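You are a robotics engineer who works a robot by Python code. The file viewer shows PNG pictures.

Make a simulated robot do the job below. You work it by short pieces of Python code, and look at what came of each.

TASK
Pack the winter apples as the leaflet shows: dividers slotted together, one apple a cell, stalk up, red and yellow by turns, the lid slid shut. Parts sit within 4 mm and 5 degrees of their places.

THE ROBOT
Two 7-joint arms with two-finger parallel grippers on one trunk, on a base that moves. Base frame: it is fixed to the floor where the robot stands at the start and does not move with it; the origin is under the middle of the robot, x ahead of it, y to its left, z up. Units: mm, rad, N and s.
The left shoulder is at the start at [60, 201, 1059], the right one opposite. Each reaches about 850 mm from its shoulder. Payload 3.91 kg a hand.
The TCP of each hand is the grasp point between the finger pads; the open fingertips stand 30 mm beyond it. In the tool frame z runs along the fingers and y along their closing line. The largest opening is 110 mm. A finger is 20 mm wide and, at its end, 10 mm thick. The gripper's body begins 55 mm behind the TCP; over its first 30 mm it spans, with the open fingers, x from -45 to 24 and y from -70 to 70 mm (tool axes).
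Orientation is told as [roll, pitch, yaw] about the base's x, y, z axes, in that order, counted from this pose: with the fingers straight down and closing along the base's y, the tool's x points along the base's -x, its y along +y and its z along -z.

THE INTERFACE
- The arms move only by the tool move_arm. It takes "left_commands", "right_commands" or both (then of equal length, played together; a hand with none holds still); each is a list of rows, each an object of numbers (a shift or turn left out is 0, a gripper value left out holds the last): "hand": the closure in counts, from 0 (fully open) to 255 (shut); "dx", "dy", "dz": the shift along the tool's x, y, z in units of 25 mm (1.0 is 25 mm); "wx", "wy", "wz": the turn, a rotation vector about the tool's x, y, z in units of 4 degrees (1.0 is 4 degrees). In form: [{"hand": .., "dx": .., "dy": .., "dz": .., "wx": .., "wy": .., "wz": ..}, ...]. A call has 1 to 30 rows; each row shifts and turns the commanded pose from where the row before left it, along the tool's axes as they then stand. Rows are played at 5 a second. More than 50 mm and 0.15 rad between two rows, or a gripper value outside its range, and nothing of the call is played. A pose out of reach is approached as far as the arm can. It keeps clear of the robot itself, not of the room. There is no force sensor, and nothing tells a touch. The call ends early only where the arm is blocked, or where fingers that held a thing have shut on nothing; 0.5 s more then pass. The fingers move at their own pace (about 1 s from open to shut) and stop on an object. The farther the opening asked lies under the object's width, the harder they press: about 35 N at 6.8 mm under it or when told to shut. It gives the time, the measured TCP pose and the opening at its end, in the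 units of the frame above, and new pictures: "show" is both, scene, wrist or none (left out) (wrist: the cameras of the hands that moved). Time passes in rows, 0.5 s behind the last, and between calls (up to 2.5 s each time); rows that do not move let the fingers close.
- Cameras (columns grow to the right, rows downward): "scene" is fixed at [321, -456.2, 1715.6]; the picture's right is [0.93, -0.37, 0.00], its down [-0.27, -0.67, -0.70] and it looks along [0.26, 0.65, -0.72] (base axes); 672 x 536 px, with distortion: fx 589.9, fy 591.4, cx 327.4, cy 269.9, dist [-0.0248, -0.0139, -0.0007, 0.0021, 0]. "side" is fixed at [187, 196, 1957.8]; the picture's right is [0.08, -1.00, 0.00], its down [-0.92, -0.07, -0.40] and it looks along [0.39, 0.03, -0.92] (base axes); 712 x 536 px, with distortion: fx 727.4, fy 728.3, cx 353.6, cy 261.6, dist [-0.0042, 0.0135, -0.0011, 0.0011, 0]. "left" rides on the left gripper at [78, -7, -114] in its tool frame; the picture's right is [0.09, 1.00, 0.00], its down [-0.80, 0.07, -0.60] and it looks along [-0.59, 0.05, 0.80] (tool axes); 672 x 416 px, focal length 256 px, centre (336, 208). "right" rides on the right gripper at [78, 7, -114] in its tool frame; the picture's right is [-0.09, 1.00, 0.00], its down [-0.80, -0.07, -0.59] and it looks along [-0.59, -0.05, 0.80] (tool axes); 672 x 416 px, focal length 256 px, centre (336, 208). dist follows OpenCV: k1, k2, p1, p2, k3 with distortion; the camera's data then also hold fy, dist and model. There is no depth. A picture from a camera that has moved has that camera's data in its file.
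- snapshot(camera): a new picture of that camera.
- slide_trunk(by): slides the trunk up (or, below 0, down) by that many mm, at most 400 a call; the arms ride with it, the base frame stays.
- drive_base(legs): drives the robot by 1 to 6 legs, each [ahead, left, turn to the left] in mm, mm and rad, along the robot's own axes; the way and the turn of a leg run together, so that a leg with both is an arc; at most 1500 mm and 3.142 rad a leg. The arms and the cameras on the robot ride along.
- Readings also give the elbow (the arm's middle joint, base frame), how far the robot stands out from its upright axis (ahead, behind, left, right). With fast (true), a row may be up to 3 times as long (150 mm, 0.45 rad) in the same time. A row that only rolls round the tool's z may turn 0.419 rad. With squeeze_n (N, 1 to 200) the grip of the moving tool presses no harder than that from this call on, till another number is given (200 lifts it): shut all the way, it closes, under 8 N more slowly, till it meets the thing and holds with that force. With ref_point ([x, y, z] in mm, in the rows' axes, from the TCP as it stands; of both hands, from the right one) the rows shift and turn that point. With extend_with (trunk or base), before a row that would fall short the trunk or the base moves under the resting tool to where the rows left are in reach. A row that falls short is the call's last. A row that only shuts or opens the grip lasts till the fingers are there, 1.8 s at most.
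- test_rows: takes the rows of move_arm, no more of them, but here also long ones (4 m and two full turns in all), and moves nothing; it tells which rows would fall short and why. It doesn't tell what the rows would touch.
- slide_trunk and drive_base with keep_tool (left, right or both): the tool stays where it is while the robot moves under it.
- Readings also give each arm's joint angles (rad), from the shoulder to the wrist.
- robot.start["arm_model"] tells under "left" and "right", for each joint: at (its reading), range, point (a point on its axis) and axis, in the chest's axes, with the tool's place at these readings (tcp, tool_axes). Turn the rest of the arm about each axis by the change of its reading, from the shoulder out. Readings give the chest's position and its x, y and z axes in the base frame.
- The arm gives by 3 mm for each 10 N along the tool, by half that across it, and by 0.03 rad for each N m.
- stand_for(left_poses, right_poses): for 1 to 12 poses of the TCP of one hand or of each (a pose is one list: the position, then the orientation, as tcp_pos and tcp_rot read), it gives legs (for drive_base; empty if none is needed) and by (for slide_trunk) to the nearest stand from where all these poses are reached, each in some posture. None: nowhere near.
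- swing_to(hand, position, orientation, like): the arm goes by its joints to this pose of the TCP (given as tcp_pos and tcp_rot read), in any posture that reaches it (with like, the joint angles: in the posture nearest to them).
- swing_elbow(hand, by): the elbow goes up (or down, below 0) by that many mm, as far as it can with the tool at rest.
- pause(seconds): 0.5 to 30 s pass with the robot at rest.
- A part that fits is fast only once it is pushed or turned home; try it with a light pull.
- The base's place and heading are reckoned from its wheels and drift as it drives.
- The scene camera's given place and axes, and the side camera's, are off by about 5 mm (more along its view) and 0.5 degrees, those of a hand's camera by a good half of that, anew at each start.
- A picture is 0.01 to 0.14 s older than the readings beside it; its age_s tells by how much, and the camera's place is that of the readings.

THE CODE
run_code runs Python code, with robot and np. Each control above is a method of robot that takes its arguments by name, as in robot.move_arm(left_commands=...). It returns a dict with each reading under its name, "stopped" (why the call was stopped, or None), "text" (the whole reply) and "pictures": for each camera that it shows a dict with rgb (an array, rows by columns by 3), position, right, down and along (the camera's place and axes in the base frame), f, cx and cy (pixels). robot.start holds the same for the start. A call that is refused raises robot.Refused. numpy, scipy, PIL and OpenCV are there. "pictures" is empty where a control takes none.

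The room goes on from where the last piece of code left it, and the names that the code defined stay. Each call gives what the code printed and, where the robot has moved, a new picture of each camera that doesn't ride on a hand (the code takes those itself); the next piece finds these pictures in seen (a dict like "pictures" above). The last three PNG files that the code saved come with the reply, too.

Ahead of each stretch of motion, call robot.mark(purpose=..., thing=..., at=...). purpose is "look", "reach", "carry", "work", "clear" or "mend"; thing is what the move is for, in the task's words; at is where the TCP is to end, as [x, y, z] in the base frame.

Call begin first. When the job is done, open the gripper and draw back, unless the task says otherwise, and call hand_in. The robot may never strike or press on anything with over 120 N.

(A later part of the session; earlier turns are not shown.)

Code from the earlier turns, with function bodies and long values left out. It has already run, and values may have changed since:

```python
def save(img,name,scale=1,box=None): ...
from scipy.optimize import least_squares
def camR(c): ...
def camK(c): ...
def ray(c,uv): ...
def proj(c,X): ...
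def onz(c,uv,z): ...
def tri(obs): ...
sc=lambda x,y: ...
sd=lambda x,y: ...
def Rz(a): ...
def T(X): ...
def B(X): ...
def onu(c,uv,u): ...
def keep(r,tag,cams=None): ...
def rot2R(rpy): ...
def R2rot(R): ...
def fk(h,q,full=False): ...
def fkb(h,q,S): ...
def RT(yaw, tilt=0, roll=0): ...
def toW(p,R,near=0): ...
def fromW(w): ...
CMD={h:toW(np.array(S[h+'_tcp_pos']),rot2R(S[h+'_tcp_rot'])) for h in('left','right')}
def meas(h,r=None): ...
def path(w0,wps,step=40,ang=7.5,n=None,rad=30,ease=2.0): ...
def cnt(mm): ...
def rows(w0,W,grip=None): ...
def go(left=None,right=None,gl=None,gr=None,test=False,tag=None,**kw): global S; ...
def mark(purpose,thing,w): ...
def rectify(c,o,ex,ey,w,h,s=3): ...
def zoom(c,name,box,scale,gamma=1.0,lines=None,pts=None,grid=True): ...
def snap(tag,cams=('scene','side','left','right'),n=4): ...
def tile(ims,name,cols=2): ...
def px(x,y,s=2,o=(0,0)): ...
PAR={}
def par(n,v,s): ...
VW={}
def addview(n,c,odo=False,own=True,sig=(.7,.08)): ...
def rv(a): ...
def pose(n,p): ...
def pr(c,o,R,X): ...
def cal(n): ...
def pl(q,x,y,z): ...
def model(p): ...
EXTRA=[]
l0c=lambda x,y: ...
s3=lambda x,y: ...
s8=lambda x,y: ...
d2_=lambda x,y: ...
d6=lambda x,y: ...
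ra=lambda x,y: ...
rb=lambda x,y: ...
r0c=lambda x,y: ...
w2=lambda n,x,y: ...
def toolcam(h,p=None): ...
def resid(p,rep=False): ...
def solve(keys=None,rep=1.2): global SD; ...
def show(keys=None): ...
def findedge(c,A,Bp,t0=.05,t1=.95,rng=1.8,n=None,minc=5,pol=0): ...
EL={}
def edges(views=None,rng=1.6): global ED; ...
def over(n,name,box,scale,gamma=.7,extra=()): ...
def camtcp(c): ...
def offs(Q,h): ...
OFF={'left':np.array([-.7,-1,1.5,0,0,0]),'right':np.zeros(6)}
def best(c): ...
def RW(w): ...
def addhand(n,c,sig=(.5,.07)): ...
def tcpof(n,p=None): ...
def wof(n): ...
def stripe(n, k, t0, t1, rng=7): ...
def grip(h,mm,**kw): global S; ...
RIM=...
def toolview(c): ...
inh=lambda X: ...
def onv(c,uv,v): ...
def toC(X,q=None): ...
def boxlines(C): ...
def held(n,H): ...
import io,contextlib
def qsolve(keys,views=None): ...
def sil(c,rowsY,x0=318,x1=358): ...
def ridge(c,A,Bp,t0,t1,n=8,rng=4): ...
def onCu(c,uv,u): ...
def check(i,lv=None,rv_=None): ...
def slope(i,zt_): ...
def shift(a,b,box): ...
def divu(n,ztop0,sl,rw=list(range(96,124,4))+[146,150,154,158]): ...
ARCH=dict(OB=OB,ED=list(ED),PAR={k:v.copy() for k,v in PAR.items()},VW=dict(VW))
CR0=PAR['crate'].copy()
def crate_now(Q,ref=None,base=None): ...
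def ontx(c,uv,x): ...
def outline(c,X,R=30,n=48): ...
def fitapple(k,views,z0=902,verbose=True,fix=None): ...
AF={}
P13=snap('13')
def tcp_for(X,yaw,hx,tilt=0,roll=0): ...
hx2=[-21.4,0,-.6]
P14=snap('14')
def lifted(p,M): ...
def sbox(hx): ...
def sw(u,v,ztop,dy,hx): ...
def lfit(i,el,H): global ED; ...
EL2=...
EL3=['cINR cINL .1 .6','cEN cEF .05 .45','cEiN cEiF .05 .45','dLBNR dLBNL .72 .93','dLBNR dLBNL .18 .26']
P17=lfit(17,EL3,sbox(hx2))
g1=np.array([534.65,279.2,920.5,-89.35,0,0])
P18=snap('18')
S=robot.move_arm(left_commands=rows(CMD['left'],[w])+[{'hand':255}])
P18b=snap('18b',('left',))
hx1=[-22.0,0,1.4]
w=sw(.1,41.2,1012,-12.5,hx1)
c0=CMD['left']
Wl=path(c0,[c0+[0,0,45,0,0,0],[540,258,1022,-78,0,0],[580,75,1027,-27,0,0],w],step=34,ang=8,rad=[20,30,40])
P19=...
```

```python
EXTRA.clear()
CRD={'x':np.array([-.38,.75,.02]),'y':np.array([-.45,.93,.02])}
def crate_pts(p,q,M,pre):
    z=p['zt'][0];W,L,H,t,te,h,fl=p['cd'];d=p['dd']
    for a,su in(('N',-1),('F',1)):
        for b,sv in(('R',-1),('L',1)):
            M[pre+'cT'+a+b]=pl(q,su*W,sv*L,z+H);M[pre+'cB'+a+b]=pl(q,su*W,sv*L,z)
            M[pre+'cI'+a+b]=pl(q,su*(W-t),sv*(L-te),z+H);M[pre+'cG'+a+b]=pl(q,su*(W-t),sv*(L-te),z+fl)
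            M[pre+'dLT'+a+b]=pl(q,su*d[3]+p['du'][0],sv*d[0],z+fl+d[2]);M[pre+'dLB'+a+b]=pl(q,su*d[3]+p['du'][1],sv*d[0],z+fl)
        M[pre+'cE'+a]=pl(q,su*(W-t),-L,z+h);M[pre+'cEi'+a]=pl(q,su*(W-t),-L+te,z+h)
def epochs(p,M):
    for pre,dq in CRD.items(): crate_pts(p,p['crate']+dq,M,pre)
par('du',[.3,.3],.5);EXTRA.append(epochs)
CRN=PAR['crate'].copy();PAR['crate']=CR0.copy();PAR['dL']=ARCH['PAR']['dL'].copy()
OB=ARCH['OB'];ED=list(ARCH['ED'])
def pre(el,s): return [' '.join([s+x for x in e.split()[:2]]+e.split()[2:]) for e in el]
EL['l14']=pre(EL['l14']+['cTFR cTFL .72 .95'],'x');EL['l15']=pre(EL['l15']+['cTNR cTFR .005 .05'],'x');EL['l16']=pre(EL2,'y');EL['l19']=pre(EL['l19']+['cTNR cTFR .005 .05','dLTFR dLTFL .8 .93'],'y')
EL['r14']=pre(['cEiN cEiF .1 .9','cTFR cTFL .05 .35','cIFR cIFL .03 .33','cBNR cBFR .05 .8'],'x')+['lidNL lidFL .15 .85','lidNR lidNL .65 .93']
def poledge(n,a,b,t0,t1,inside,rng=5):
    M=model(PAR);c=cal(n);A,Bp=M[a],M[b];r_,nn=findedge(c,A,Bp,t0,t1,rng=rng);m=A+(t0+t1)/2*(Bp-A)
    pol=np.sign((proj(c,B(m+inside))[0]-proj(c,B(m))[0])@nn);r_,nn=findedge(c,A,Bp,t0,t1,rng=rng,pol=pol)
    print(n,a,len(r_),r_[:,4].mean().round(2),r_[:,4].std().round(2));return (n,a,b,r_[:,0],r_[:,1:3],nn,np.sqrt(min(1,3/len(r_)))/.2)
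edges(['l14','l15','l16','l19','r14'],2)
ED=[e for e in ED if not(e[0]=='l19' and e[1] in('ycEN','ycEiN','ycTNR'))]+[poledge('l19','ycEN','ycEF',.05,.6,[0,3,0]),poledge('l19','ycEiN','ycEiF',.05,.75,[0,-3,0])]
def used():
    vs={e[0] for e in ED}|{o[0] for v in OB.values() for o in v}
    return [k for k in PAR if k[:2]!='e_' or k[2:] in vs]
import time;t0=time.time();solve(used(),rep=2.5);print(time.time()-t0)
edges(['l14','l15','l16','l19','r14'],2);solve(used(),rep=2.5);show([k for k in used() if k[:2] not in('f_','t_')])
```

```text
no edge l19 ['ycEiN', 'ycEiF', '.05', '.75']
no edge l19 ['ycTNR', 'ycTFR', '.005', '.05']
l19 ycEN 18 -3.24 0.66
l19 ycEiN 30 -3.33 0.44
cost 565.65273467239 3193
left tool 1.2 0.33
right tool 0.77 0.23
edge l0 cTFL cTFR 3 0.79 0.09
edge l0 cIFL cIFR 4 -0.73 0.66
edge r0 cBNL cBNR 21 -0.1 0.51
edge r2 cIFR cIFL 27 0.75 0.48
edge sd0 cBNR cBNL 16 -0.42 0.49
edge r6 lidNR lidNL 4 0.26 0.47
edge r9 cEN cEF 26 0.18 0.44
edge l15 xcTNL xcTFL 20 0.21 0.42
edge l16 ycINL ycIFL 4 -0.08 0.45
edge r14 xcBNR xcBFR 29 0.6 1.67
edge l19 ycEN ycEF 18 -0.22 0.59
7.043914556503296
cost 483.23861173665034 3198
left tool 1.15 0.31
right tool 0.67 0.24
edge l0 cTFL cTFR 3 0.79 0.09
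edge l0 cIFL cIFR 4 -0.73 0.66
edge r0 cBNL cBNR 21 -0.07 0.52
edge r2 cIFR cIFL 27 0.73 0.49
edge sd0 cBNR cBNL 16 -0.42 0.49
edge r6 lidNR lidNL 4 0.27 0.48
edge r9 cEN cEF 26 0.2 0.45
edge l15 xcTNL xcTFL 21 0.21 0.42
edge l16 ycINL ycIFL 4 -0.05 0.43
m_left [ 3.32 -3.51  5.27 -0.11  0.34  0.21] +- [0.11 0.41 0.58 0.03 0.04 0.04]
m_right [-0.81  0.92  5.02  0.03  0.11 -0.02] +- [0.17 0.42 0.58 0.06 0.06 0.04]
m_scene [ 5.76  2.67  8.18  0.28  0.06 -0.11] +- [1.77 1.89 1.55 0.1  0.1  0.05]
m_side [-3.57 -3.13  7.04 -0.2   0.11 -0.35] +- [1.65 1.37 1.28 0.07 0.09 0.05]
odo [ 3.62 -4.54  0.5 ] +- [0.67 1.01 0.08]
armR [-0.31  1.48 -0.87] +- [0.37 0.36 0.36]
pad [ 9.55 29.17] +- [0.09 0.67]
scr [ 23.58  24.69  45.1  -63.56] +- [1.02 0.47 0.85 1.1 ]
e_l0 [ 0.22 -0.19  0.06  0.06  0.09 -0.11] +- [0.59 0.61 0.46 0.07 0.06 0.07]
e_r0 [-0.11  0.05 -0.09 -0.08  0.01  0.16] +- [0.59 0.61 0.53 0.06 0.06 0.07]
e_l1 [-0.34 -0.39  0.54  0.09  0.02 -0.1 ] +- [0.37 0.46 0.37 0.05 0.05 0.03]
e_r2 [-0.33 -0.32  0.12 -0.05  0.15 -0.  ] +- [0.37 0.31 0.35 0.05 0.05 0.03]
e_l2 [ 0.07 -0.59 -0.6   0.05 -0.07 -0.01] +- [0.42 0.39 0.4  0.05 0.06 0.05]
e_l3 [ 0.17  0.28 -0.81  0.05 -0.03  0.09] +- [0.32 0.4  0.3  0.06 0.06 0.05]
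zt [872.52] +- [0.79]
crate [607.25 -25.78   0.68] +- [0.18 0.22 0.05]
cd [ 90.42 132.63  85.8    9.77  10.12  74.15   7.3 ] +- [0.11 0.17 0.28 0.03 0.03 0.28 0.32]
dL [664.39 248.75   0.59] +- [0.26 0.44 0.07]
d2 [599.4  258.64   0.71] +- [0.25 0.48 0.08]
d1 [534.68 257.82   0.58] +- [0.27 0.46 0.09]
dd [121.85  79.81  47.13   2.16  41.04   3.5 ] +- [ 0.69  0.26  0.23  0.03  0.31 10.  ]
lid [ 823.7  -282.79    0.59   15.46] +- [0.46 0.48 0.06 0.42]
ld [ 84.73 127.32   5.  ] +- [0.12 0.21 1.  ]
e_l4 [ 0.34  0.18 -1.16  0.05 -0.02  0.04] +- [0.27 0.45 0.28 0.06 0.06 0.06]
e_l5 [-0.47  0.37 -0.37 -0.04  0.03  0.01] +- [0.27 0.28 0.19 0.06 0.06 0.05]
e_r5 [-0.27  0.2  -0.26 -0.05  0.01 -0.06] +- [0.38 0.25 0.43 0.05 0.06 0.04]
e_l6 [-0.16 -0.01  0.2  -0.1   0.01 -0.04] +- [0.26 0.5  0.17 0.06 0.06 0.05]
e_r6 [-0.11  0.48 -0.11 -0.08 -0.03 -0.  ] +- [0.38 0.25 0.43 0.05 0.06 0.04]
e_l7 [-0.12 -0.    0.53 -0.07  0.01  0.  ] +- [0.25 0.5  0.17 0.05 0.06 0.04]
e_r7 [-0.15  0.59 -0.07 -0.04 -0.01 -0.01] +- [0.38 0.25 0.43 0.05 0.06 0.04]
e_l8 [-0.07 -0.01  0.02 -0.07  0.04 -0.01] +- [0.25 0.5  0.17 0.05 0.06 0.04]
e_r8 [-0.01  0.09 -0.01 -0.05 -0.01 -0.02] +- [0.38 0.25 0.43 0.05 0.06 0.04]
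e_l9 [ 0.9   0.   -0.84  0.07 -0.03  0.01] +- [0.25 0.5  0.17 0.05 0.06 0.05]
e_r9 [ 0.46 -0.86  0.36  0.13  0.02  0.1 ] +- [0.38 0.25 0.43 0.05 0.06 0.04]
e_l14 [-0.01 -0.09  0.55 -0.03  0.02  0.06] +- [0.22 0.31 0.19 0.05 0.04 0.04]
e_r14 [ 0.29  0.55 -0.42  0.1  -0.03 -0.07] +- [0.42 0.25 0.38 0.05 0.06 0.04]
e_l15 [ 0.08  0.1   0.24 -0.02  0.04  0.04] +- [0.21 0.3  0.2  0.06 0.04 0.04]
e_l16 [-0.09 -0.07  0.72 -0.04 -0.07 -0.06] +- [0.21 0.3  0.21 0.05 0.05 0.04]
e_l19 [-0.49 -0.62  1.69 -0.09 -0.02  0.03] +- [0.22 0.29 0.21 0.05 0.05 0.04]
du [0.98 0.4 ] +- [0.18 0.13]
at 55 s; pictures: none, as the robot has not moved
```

```python
ARCH=dict(OB=OB,ED=list(ED),PAR={k:v.copy() for k,v in PAR.items()});OB={};ED=[]
CR0=PAR['crate'].copy();PAR['crate']=CR0+CRD['y'];CRD={'x':np.zeros(3),'y':np.zeros(3)};zt=PAR['zt'][0]
tv=toolview(P19['left']);print('end',T(onz(tv,(339.2,81.0),1.3)),T(onz(toolview(P14['left']),(339,81.6),-.6)))
hx1=[T(onz(tv,(339.2,81.0),1.3))[0]-79.75,0,1.3];print(hx1)
print(wof('l19')-CMD['left'],toC(held('l19',sbox(hx1))).mean(0))
OFF['left']=wof('l19')-CMD['left']+[0,-1.3,.2,0,-.1,-.1]
Wl=np.array([sw(.3,41.3,zb+47,dy,hx1) for zb,dy in((961,-12.5),(954,-12.5),(946,-11.5),(940,-7),(935,-2),(932,0),(931,0))])
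go(left=Wl,tag='in1')
EL4=pre(['cINR cINL .2 .95','cINL cIFL .05 .7','cTNL cTFL .1 .7','cEN cEF .1 .4','cEiN cEiF .1 .55','dLBNR dLBNL .76 .93'],'y')
P20=lfit(20,EL4,sbox(hx1))
over('l20','a.png',(0,0,672,260),2,.5,['ydLTNR ydLTNL'])
```

```text
end [58.43  0.02  1.3 ] [58.56 -0.1  -0.6 ]
[np.float64(-21.320866003187817), 0, 1.3]
[-1.25  2.06  1.22 -0.35  0.31 -0.05] [ -2.49  41.87 987.43]
left 7 rows cmd [586.53  15.43 977.88   1.04  -0.21   0.15] meas [585.    13.72 980.1    0.82  -0.23  -0.  ] open 3.3 q [-0.386, 0.471, 0.131, 1.93, -0.443, 0.97, 0.798] elbow [ 401.46  194.86 1360.9 ]
stopped: None | chest [211.7, 31.8, 1057.9] | t 56.7
20 left read [-1.53 -1.71  2.22 -0.22 -0.02 -0.16] cam [-2.63 -0.95  1.02 -0.16 -0.1  -0.04] fk [-2.56 -1.34  1.82 -0.18  0.14 -0.22]
cost 52.02566779387155 165
cost 46.31489908513316 162
[584.58  14.34 979.77   0.86  -0.24  -0.05] off [-1.95 -1.09  1.89 -0.19 -0.03 -0.2 ] [-0.06 -0.01  0.75 -0.06  0.01  0.03]
[[ 79.01  39.7  931.04]
 [ 79.21  39.74 978.04]
 [-80.27  39.26 931.72]
 [-80.07  39.29 978.72]]
at 57 s; pictures: scene, side, a.png
```

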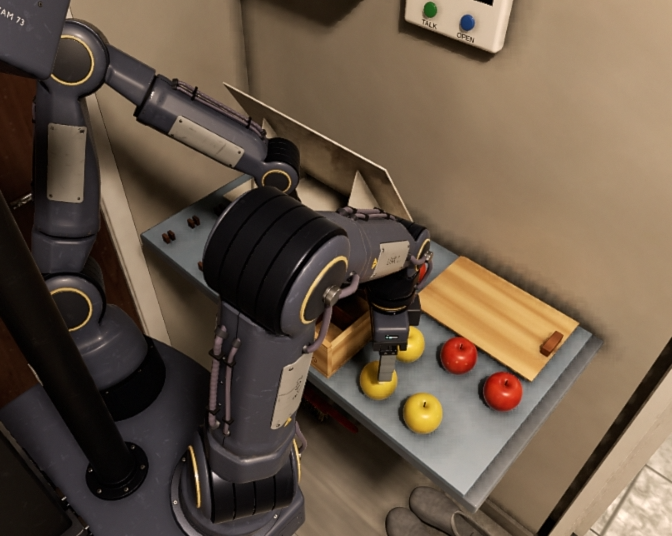

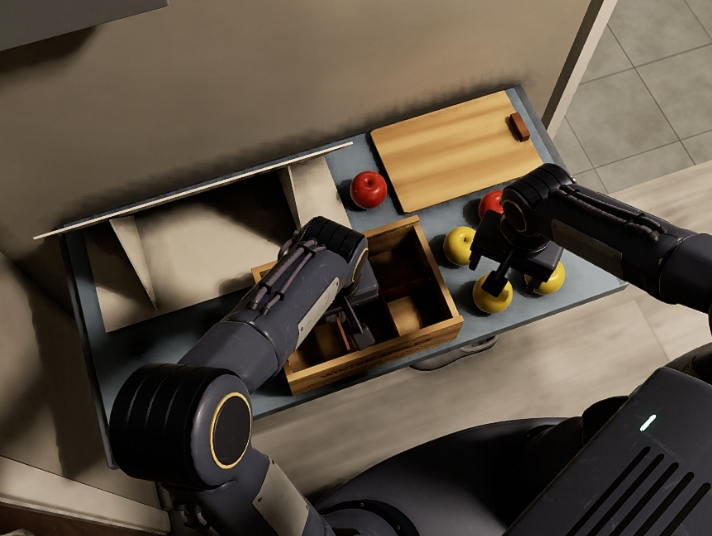

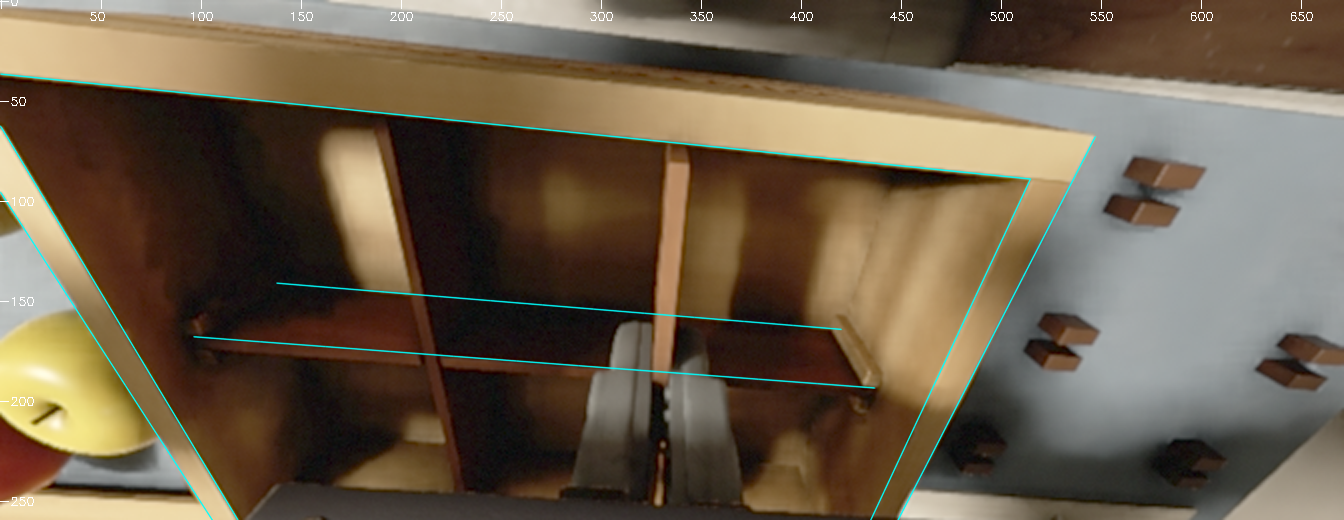

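```python
ztd=zt+PAR['cd'][6]+PAR['dd'][2]
print('first short at',toC(T(onz(cal('l20'),(215.3,179),ztd))),'slot seen before',toC(T(onz(cal('l14'),(427.2,153.8),ztd))))
w=CMD['left']+[1.0,1.5,0,-.05,.2,.05]
Wl=np.array([w+[0,0,-d,0,0,0] for d in(1.5,7,14,21,26,30,33)])
go(left=Wl,tag='mesh1')
d=meas('left')-CMD['left'];print(d)
if d[2]<3.6:
    w=CMD['left'].copy()
    go(left=np.array([w+[0,0,-d,0,0,0] for d in(3,9,15,18.5,20)]),tag='home1')
P21=snap('21');offs(P21,'left')
zoom(P21['left'],'a.png',(0,0,672,260),2,.5)
```

```text
first short at [  0.65 -41.31 926.95] slot seen before [  0.4   41.13 926.95]
left 7 rows cmd [587.53  16.93 944.88   0.99  -0.01   0.2 ] meas [587.17  16.15 946.2    0.82  -0.12   0.34] open 3.3 q [-0.38, 0.539, 0.099, 1.967, -0.492, 0.867, 0.831] elbow [ 420.6   186.95 1354.4 ]
stopped: None | chest [211.7, 31.8, 1057.9] | t 58.5
[-0.35 -0.78  1.32 -0.17 -0.11  0.14]
left 5 rows cmd [587.53  16.93 924.88   0.99  -0.01   0.2 ] meas [586.2   16.91 929.1    0.77   0.17   0.29] open 3.3 q [-0.377, 0.569, 0.084, 1.984, -0.51, 0.817, 0.841] elbow [ 431.43  180.79 1350.6 ]
stopped: None | chest [212.3, 31.0, 1057.7] | t 59.8
21 left read [-1.33 -0.02  4.22 -0.23  0.18  0.09] cam [-2.88  0.03  4.96 -0.23  0.01  0.11] fk [-2.49 -0.78  4.87 -0.12  0.17  0.09]
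at 60 s; pictures: scene, side, a.png
```

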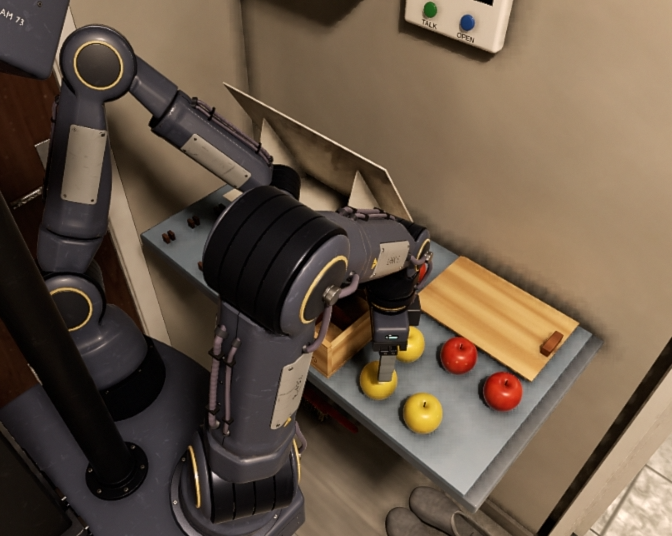

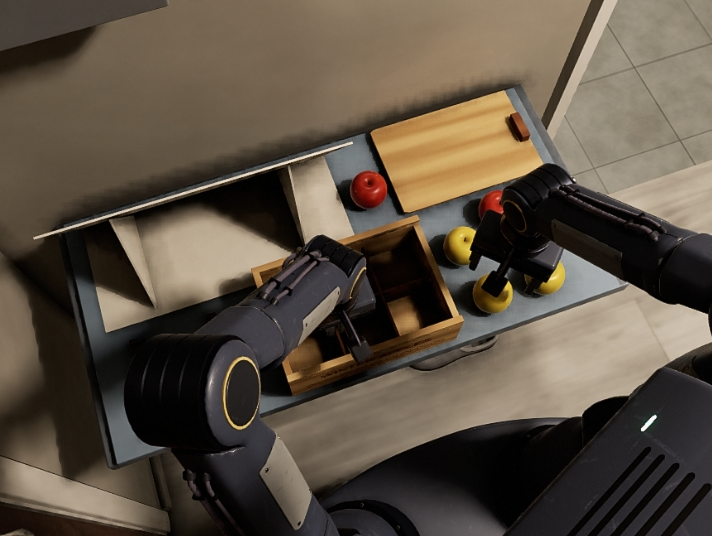

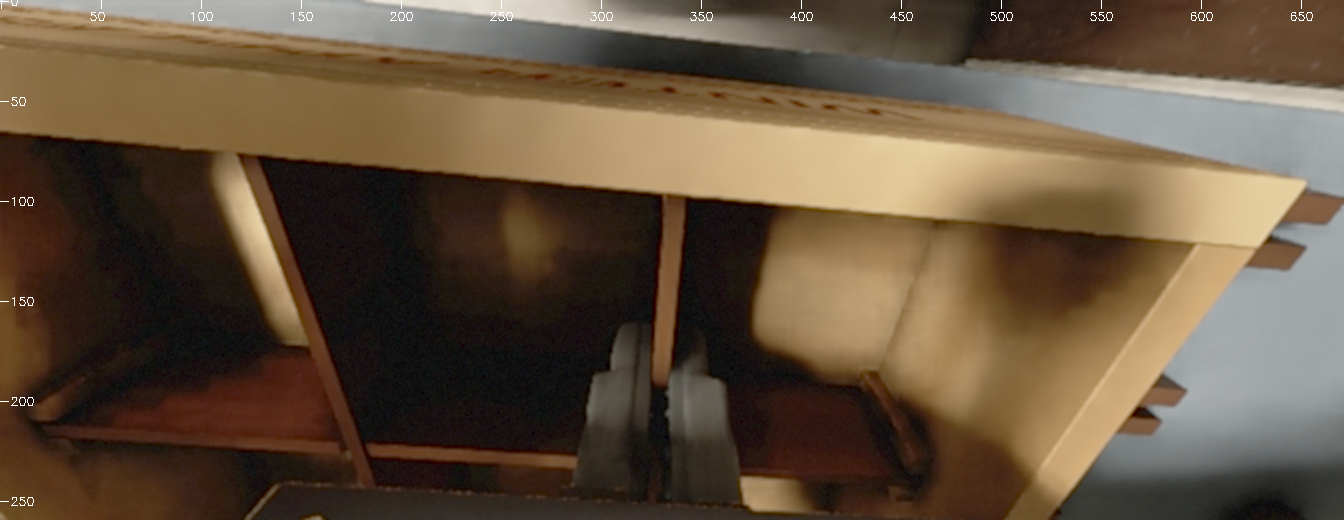

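```python
for k,vs in {'y1':['sd0','sc0','r2','r5'],'y2':['sd0','sc0','r2','r5','r0','r14'],'y3':['sd0','sc0','r2','r0'],'r1':['sd0','sc0','r2','r5','l2'],'r2':['sd0','sc0','r2','l2'],'r3':['sd0','sc0','r2','r5','l6']}.items(): AF[k]=fitapple(k,vs)
OFF['right']=wof('r14')-CMD['right'];print(OFF['right'],best(P21['right'])-CMD['right'])
OFF['right']=best(P21['right'])-CMD['right']+np.r_[PAR['armR'],0,0,0];OFF['right'][3:]=0
mark('clear','the second short divider',meas('left'))
w=CMD['left']+[0,0,2.5,0,0,0]
S=robot.move_arm(left_commands=rows(CMD['left'],[w],{0:26})+[{'hand':cnt(26)}]);CMD['left']=w
c0=CMD['left']
Wl=path(c0,[c0+[0,0,95,0,0,0],[560,255,1075,-30,0,0]],step=36,rad=40)
ga=np.r_[AF['y2'][:2],923.5,-44.3,0,0]
Wr=path(CMD['right'],[ga-OFF['right']+[0,0,45,0,0,0],ga-OFF['right']],n=len(Wl))
mark('reach','a yellow apple',ga)
go(left=Wl,right=Wr,tag='aty2')
P22=snap('22');offs(P22,'right');addhand('r22',P22['right']);print(wof('r22'))
def inhand(c,guess=(0,0,21)):
    tv=toolview(c);X=np.array(guess,float)
    for it in range(2):
        pts=outline(tv,X,n=72);rs=np.array([np.r_[T(ray(tv,uv)[0]),T(ray(tv,uv)[1])] for uv in pts])
        f=lambda x:np.r_[np.linalg.norm(np.cross(rs[:,:3]-np.r_[x[:2],guess[2]],rs[:,3:]),axis=1)-x[2]]
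        s=least_squares(f,[X[0],X[1],30.3],loss='cauchy',f_scale=.5);X[:2]=s.x[:2]
    return s.x,pts
x,pp=inhand(P22['right']);print(x,len(pp))
zoom(P22['right'],'a.png',(140,40,560,260),3,.7,pts=pp)
zoom(P22['side'],'b.png',(240,200,480,400),5,.6)
```

```text
y1 [ 649.19 -219.99  901.23   30.17   31.48] 176 mad 0.37
y2 [ 560.21 -232.76  900.79   30.2    32.45] 246 mad 0.51
y3 [ 561.32 -321.96  901.74   29.73   32.1 ] 144 mad 0.39
r1 [ 690.67 -298.32  901.92   29.9    30.74] 157 mad 0.41
r2 [ 681.38 -390.14  901.89   29.51   32.14] 106 mad 0.38
r3 [ 792.58 -113.15  901.35   30.11   30.97] 160 mad 0.44
[-1.3   1.47 -1.38 -0.09 -0.02  0.07] [-1.23 -0.09 -0.78 -0.01 -0.05 -0.02]
left 12 rows cmd [ 560.  255. 1075.  -30.    0.    0.] meas [ 558.98  257.28 1075.7   -29.94   -0.04    0.16] open 26.0 q [0.042, 0.005, -0.037, 1.868, -0.37, 1.26, -0.508] elbow [ 261.4   262.33 1375.5 ]
right 12 rows cmd [ 561.76 -234.15  925.15  -44.3     0.      0.  ] meas [ 560.02 -232.65  925.6   -44.5    -0.16   -0.08] open 76.1 q [-0.84, 0.48, -0.833, 2.187, 0.0, 0.642, 0.86] elbow [ 374.78 -249.04 1381.4 ]
stopped: None | chest [211.3, 31.9, 1059.2] | t 63.5
22 right read [-1.74  1.5   0.45 -0.2  -0.16 -0.08] cam [-1.27  1.53 -0.81 -0.25 -0.04 -0.07] fk [-3.55  0.2   0.66 -0.24 -0.08  0.04]
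[ 559.99 -231.53  924.01  -44.56   -0.09   -0.09]
[ 0.93 -0.35 29.89] 36
at 63 s; pictures: scene, side, a.png, b.png
```

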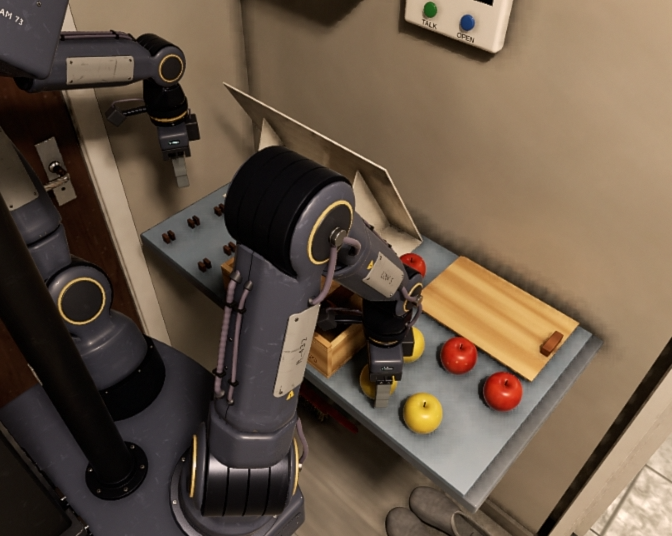

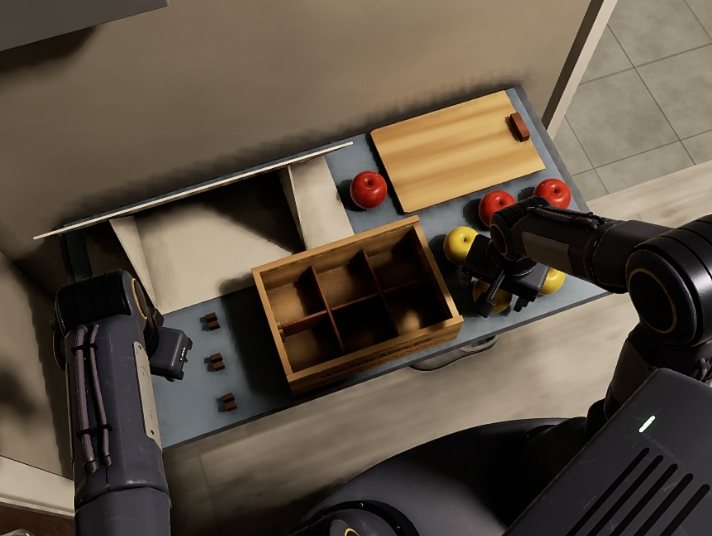

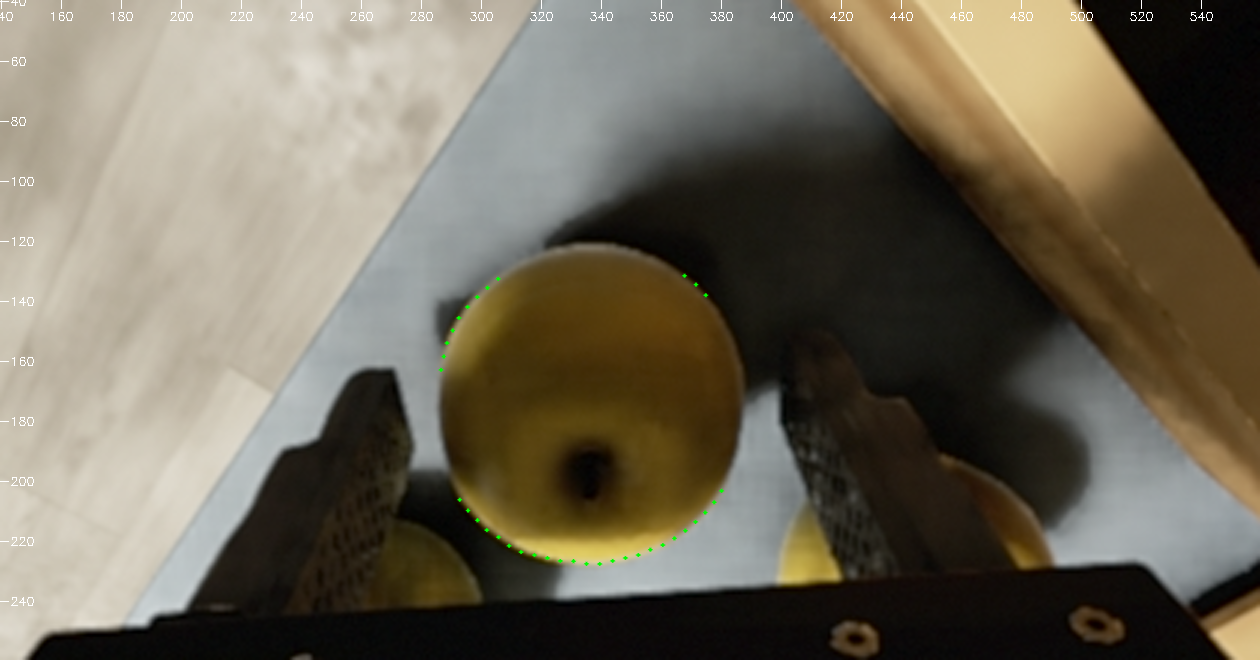

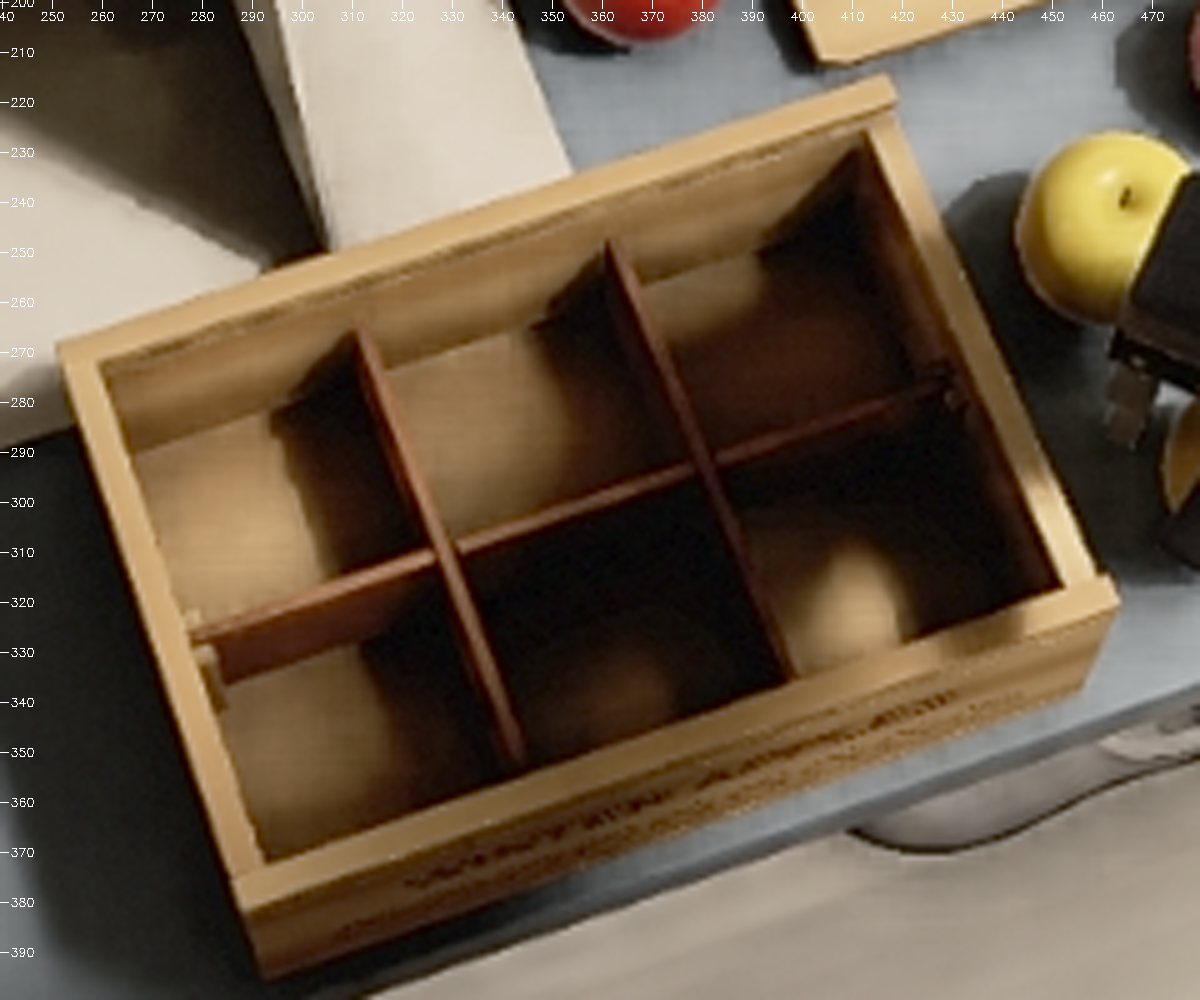

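```python
PAR['crate']=crate_now(P22)
grip('right',0,squeeze_n=14)
CELL={'NL':(-39.9,81.7),'NM':(-39.9,0),'NR':(-39.9,-81.8),'FL':(40.6,81.7),'FM':(40.6,0),'FR':(40.6,-81.8)}
def cellw(c,z,yaw): return np.r_[pl(PAR['crate'],*CELL[c],z),yaw+PAR['crate'][2],0,0]
def hop(w0,w1,top=1040,step=38,rad=(45,45),ang=8):
    a=np.array(w0,float);a[2]=top;b=np.array(w1,float);b[2]=top
    return path(w0,[a,b,w1],step=step,rad=list(rad),ang=ang)
OFF['right']=np.array([-1.7,1.8,-1,-.2,-.08,-.08])
Wr=hop(CMD['right'],cellw('NM',968,-45)-OFF['right']);print(Wr[:,:3])
mark('carry','a yellow apple',cellw('NM',931,-45))
go(right=Wr,tag='hovNM')
P23=snap('23');offs(P23,'right');addhand('r23',P23['right']);print(wof('r23'),toC(wof('r23')[:3]))
def shorts(p,M):
    z=p['zt'][0]+p['cd'][6]+p['dd'][2]
    for n,v in(('sR',-41.2),('sL',41.1)):
        for a,su in(('N',-1),('F',1)):
            for b,sv in(('R',-1),('L',1)): M[n+a+b]=pl(p['crate'],su*79.7,v+2.1*sv,z)
EXTRA.append(shorts)
GRID=['ydLTNR ydLTNL','ydLTFR ydLTFL','sRNR sRFR','sRNL sRFL','sLNR sLFR','sLNL sLFL']
over('r23','a.png',(0,0,672,260),2,.5,RIM[:8]+GRID)
```

```text
crate shift [-0.33  0.81 -0.08] res [ 0.23 -0.05 -0.16  0.05 -0.   -0.09]
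right opening 56.2 meas [ 560.25 -232.86  926.    -44.5    -0.08   -0.  ] None
[[ 561.76 -234.15  934.17]
 [ 561.76 -234.15  961.24]
 [ 561.76 -234.04  997.32]
 [ 562.18 -221.46 1030.01]
 [ 563.32 -187.66 1040.  ]
 [ 564.54 -151.6  1040.  ]
 [ 565.75 -115.53 1040.  ]
 [ 566.97  -79.46 1040.  ]
 [ 568.16  -44.16 1034.63]
 [ 568.73  -27.23 1005.09]
 [ 568.73  -27.19  978.02]
 [ 568.73  -27.19  969.  ]]
right 12 rows cmd [568.73 -27.19 969.   -44.2    0.08   0.08] meas [567.08 -28.77 969.8  -44.1    0.12   0.04] open 56.3 q [-1.183, 0.723, -0.663, 1.848, 0.173, 0.902, 1.278] elbow [ 354.3  -147.64 1365.  ]
stopped: None | chest [211.5, 32.1, 1058.7] | t 68.3
23 right read [-1.64 -1.58  0.8   0.1   0.04 -0.04] cam [-0.8  -1.29  1.41  0.08  0.08 -0.05] fk [-2.72 -1.57  1.29  0.02  0.02  0.06]
[567.43 -27.12 968.93 -44.17   0.13   0.02] [-39.52  -1.73 968.93]
at 68 s; pictures: scene, side, a.png
```

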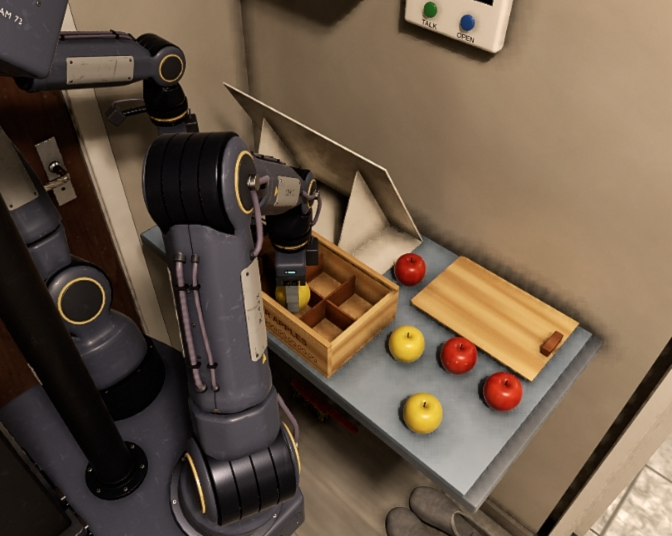

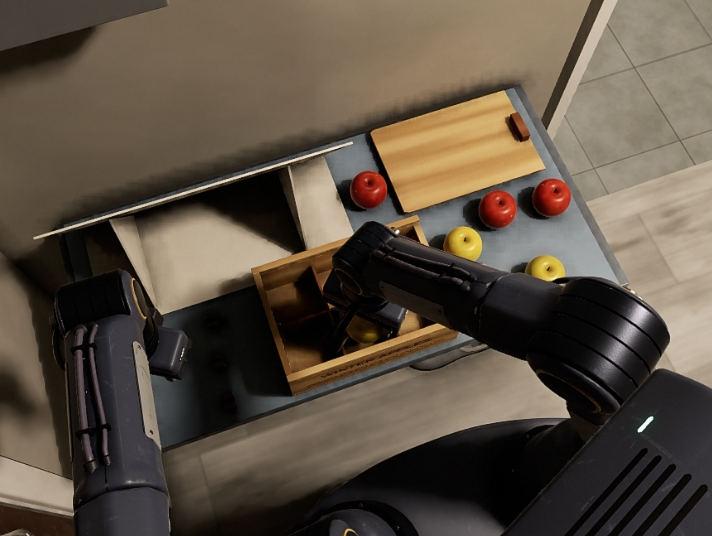

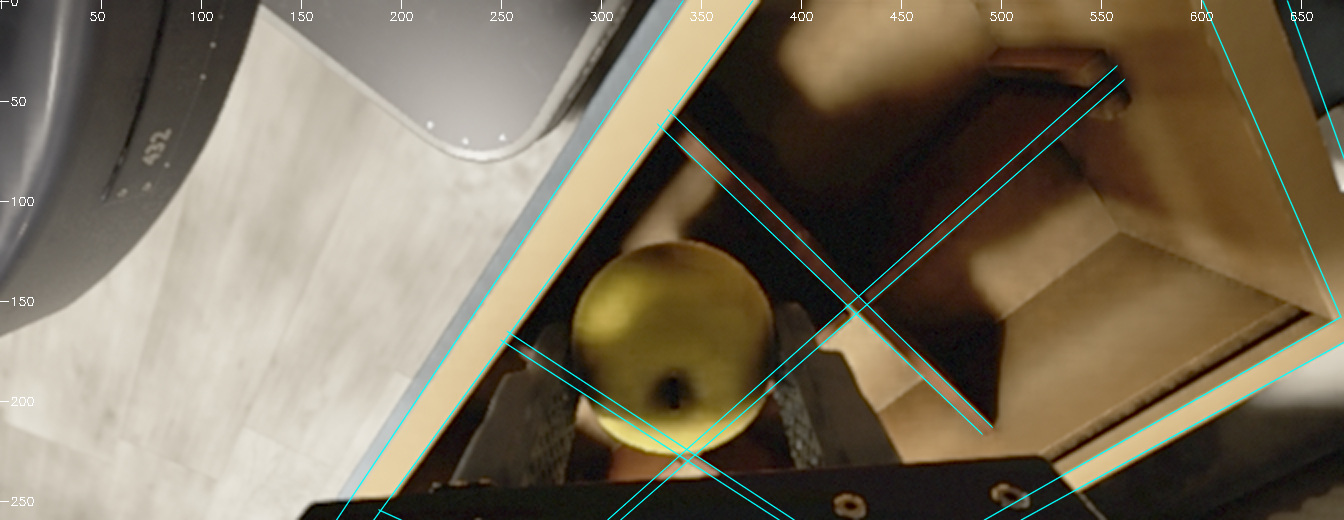

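```python
PAR['crate']=CR0+[-.45,.93,.02]
def handmask(uv): return (uv[:,1]>222)|((uv[:,1]>112)&(uv[:,0]>222)&(uv[:,0]<455))
def rimfit(n,extra=(),mask=handmask,keys=None):
    global ED
    for g in(4.5,2):
        M=model(PAR);c=cal(n);o=toC(pose(n,PAR)[0]);ED=[]
        cand=[('ycTFR','ycTFL',[-3,0,0]),('ycINR','ycINL',[-3,0,0]),('ycEiN','ycEiF',[0,-3,0])]
        if o[0]>-96: cand.append(('ycTNR','ycTNL',None))
        if o[1]<135: cand.append(('ycTNL','ycTFL',None))
        if o[1]>-135: cand.append(('ycEN','ycEF',None))
        if o[1]>120: cand.append(('ycINL','ycIFL',None))
        for a,b,ins in cand+list(extra):
            A,Bp=M[a],M[b];ts=np.linspace(.04,.96,93);X=A+ts[:,None]*(Bp-A);dep=((B(X)-c['position'])@camR(c))[:,2];uv=proj(c,B(X))
            ok=(dep>20)&(uv[:,0]>6)&(uv[:,0]<665)&(uv[:,1]>6)&~mask(uv)
            if ok.sum()<8: continue
            r_,nn=findedge(c,A,Bp,ts[ok][0],ts[ok][-1],rng=g,minc=9)
            if len(r_)<4: continue
            r_=r_[~mask(r_[:,1:3])]
            if len(r_)<4: continue
            er=np.abs(r_[:,4]-np.median(r_[:,4]));r_=r_[er<1.2]
            if len(r_)<4: continue
            ED.append((n,a,b,r_[:,0],r_[:,1:3],nn,np.sqrt(min(1,3/len(r_)))/.45))
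        with contextlib.redirect_stdout(io.StringIO()): solve(keys or ['e_'+n],rep=9)
    M=model(PAR);print(n,'fit',[(e[1][1:],len(e[3]),((pr(VW[n]['c'],*pose(n,PAR),M[e[1]]+e[3][:,None]*(M[e[2]]-M[e[1]]))-e[4])@e[5]).mean().round(1).item()) for e in ED],PAR['e_'+n])
rimfit('r23');print(toC(wof('r23')[:3]),wof('r23'))
def setdown(n,cell,zg,yaw,hx=(0,0),tilt=(0,0),op=62):
    t=cellw(cell,zg+PAR['cd'][6]-.8,yaw);t[4:]=tilt;t[:2]-=(RW(t)@np.array([hx[0],hx[1],0]))[:2]*.5
    e=t-wof(n);print('correction',e);assert np.abs(e[:2]).max()<4
    e[3:]=0;w=CMD['right']+e;dz=-e[2]
    W=np.array([w+[0,0,dz*f,0,0,0] for f in(.93,.7,.42,.17,.04,0)])
    go(right=W,tag='set'+cell)
setdown('r23','NM',924.0,-45,(.5,0))
P24=snap('24',('right',))
mark('clear','a yellow apple',meas('right'))
grip('right',62)
P25=snap('25',('right',))
tile([zoom(c['right'],None,(200,60,480,250),3,.45) for c in(P24,P25)],'a.png')
```

```text
r23 fit [('cTFR', 18, 0.0), ('cINR', 13, -0.4), ('cTNR', 19, 0.3)] [-0.76 -0.01 -0.07  0.01  0.02  0.05]
[-40.15  -1.72 968.83] [566.68 -27.06 968.83 -44.11   0.11   0.03]
correction [  0.4    1.55 -38.34  -0.19  -0.11  -0.03]
right 6 rows cmd [569.13 -25.64 930.66 -44.2    0.08   0.08] meas [566.03 -26.21 933.3  -44.1   -0.     0.08] open 56.3 q [-1.134, 0.796, -0.621, 1.878, 0.208, 0.798, 1.25] elbow [ 367.53 -130.55 1357.1 ]
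stopped: None | chest [211.1, 31.8, 1058.9] | t 69.8
right opening 61.9 meas [567.19 -27.06 931.1  -44.1   -0.     0.08] None
at 71 s; pictures: scene, side, a.png
```

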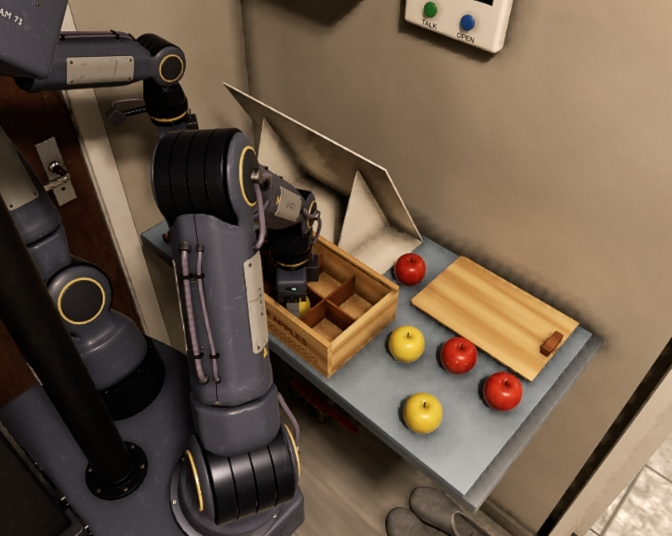

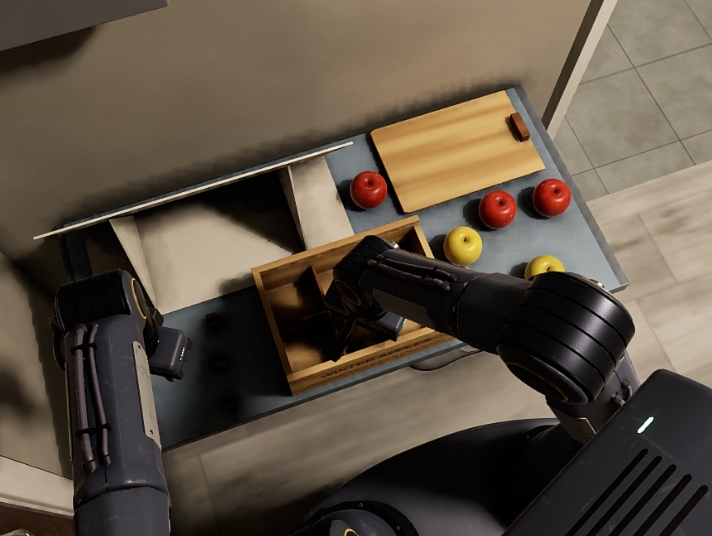

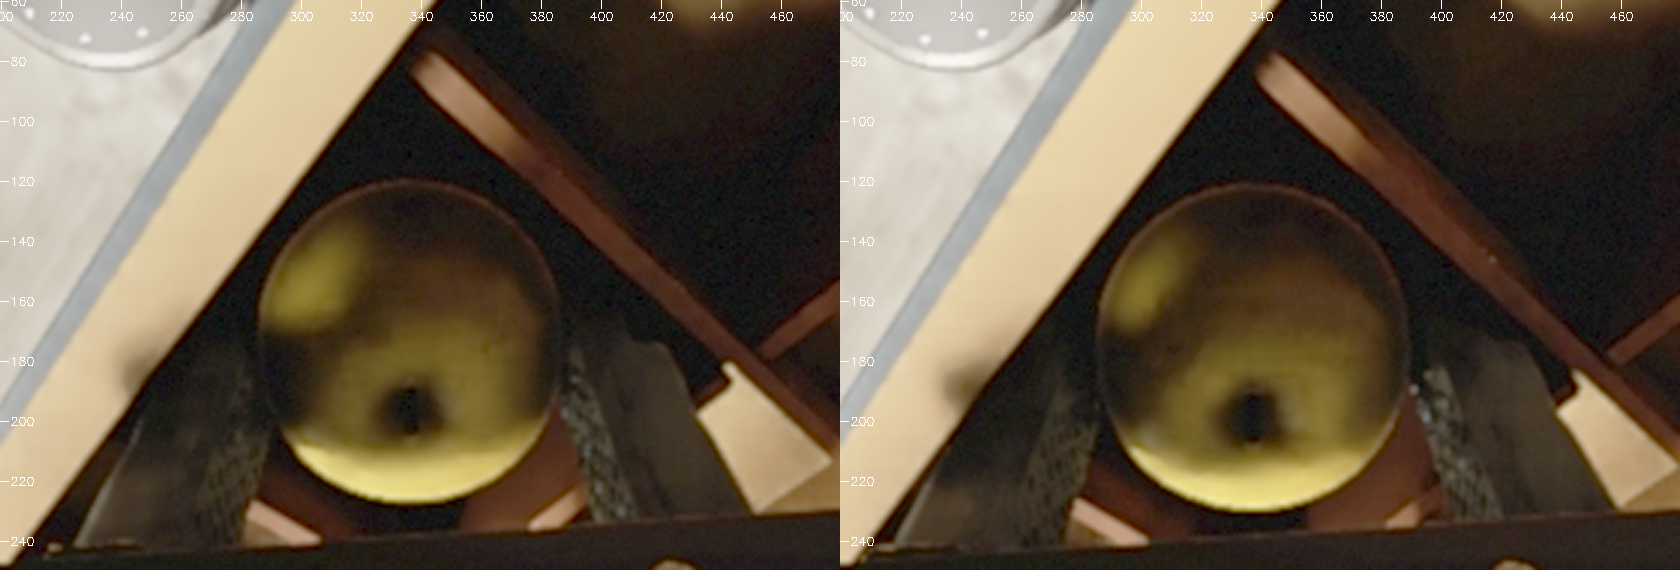

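```python
K=[30]
def reach_apple(k,yaw,name,top=1025):
    ga=np.r_[AF[k][:2],923.5,yaw+.7,0,0]
    W=hop(CMD['right'],ga-OFFG,top=top,rad=(35,45))
    i=int(np.argmax(W[:,2]>1000))
    mark('reach',name,ga);go(right=W,gr={i:76},tag='at'+k)
    K[0]+=1;Q=snap(str(K[0]));n='r%d'%K[0];addhand(n,Q['right']);print(wof(n),'off',wof(n)-CMD['right'])
    x,pp=inhand(Q['right'],(0,0,wof(n)[2]-903));print('apple in hand',x,len(pp))
    tile([zoom(Q['right'],None,(180,40,500,260),3,.7,pts=pp),zoom(Q['side'],None,(240,200,480,400),3.5,.55)],'a.png')
    return Q,n,x
OFFG=np.array([-1.8,2.2,-.9,-.2,-.08,-.08]);OFFC=np.array([-2.0,.1,-.2,.1,.03,-.05])
Qa,na,xa=reach_apple('r1',-45,'a red apple')
crate_now(Qa)
```

```text
right 15 rows cmd [ 692.47 -300.52  924.4   -44.1     0.08    0.08] meas [ 691.16 -303.15  924.8   -44.21   -0.08   -0.  ] open 76.0 q [-0.461, 0.688, -0.744, 1.703, 0.129, 0.846, 0.56] elbow [ 458.68 -254.69 1338.8 ]
stopped: None | chest [212.7, 31.5, 1059.1] | t 74.1
[ 691.18 -301.65  923.49  -44.13   -0.07   -0.1 ] off [-1.29 -1.13 -0.91 -0.03 -0.15 -0.18]
apple in hand [ 2.85  2.3  29.49] 22
crate shift [-0.08  0.27 -0.08] res [ 0.17 -0.07 -0.16  0.05]
at 74 s; pictures: scene, side, a.png
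```

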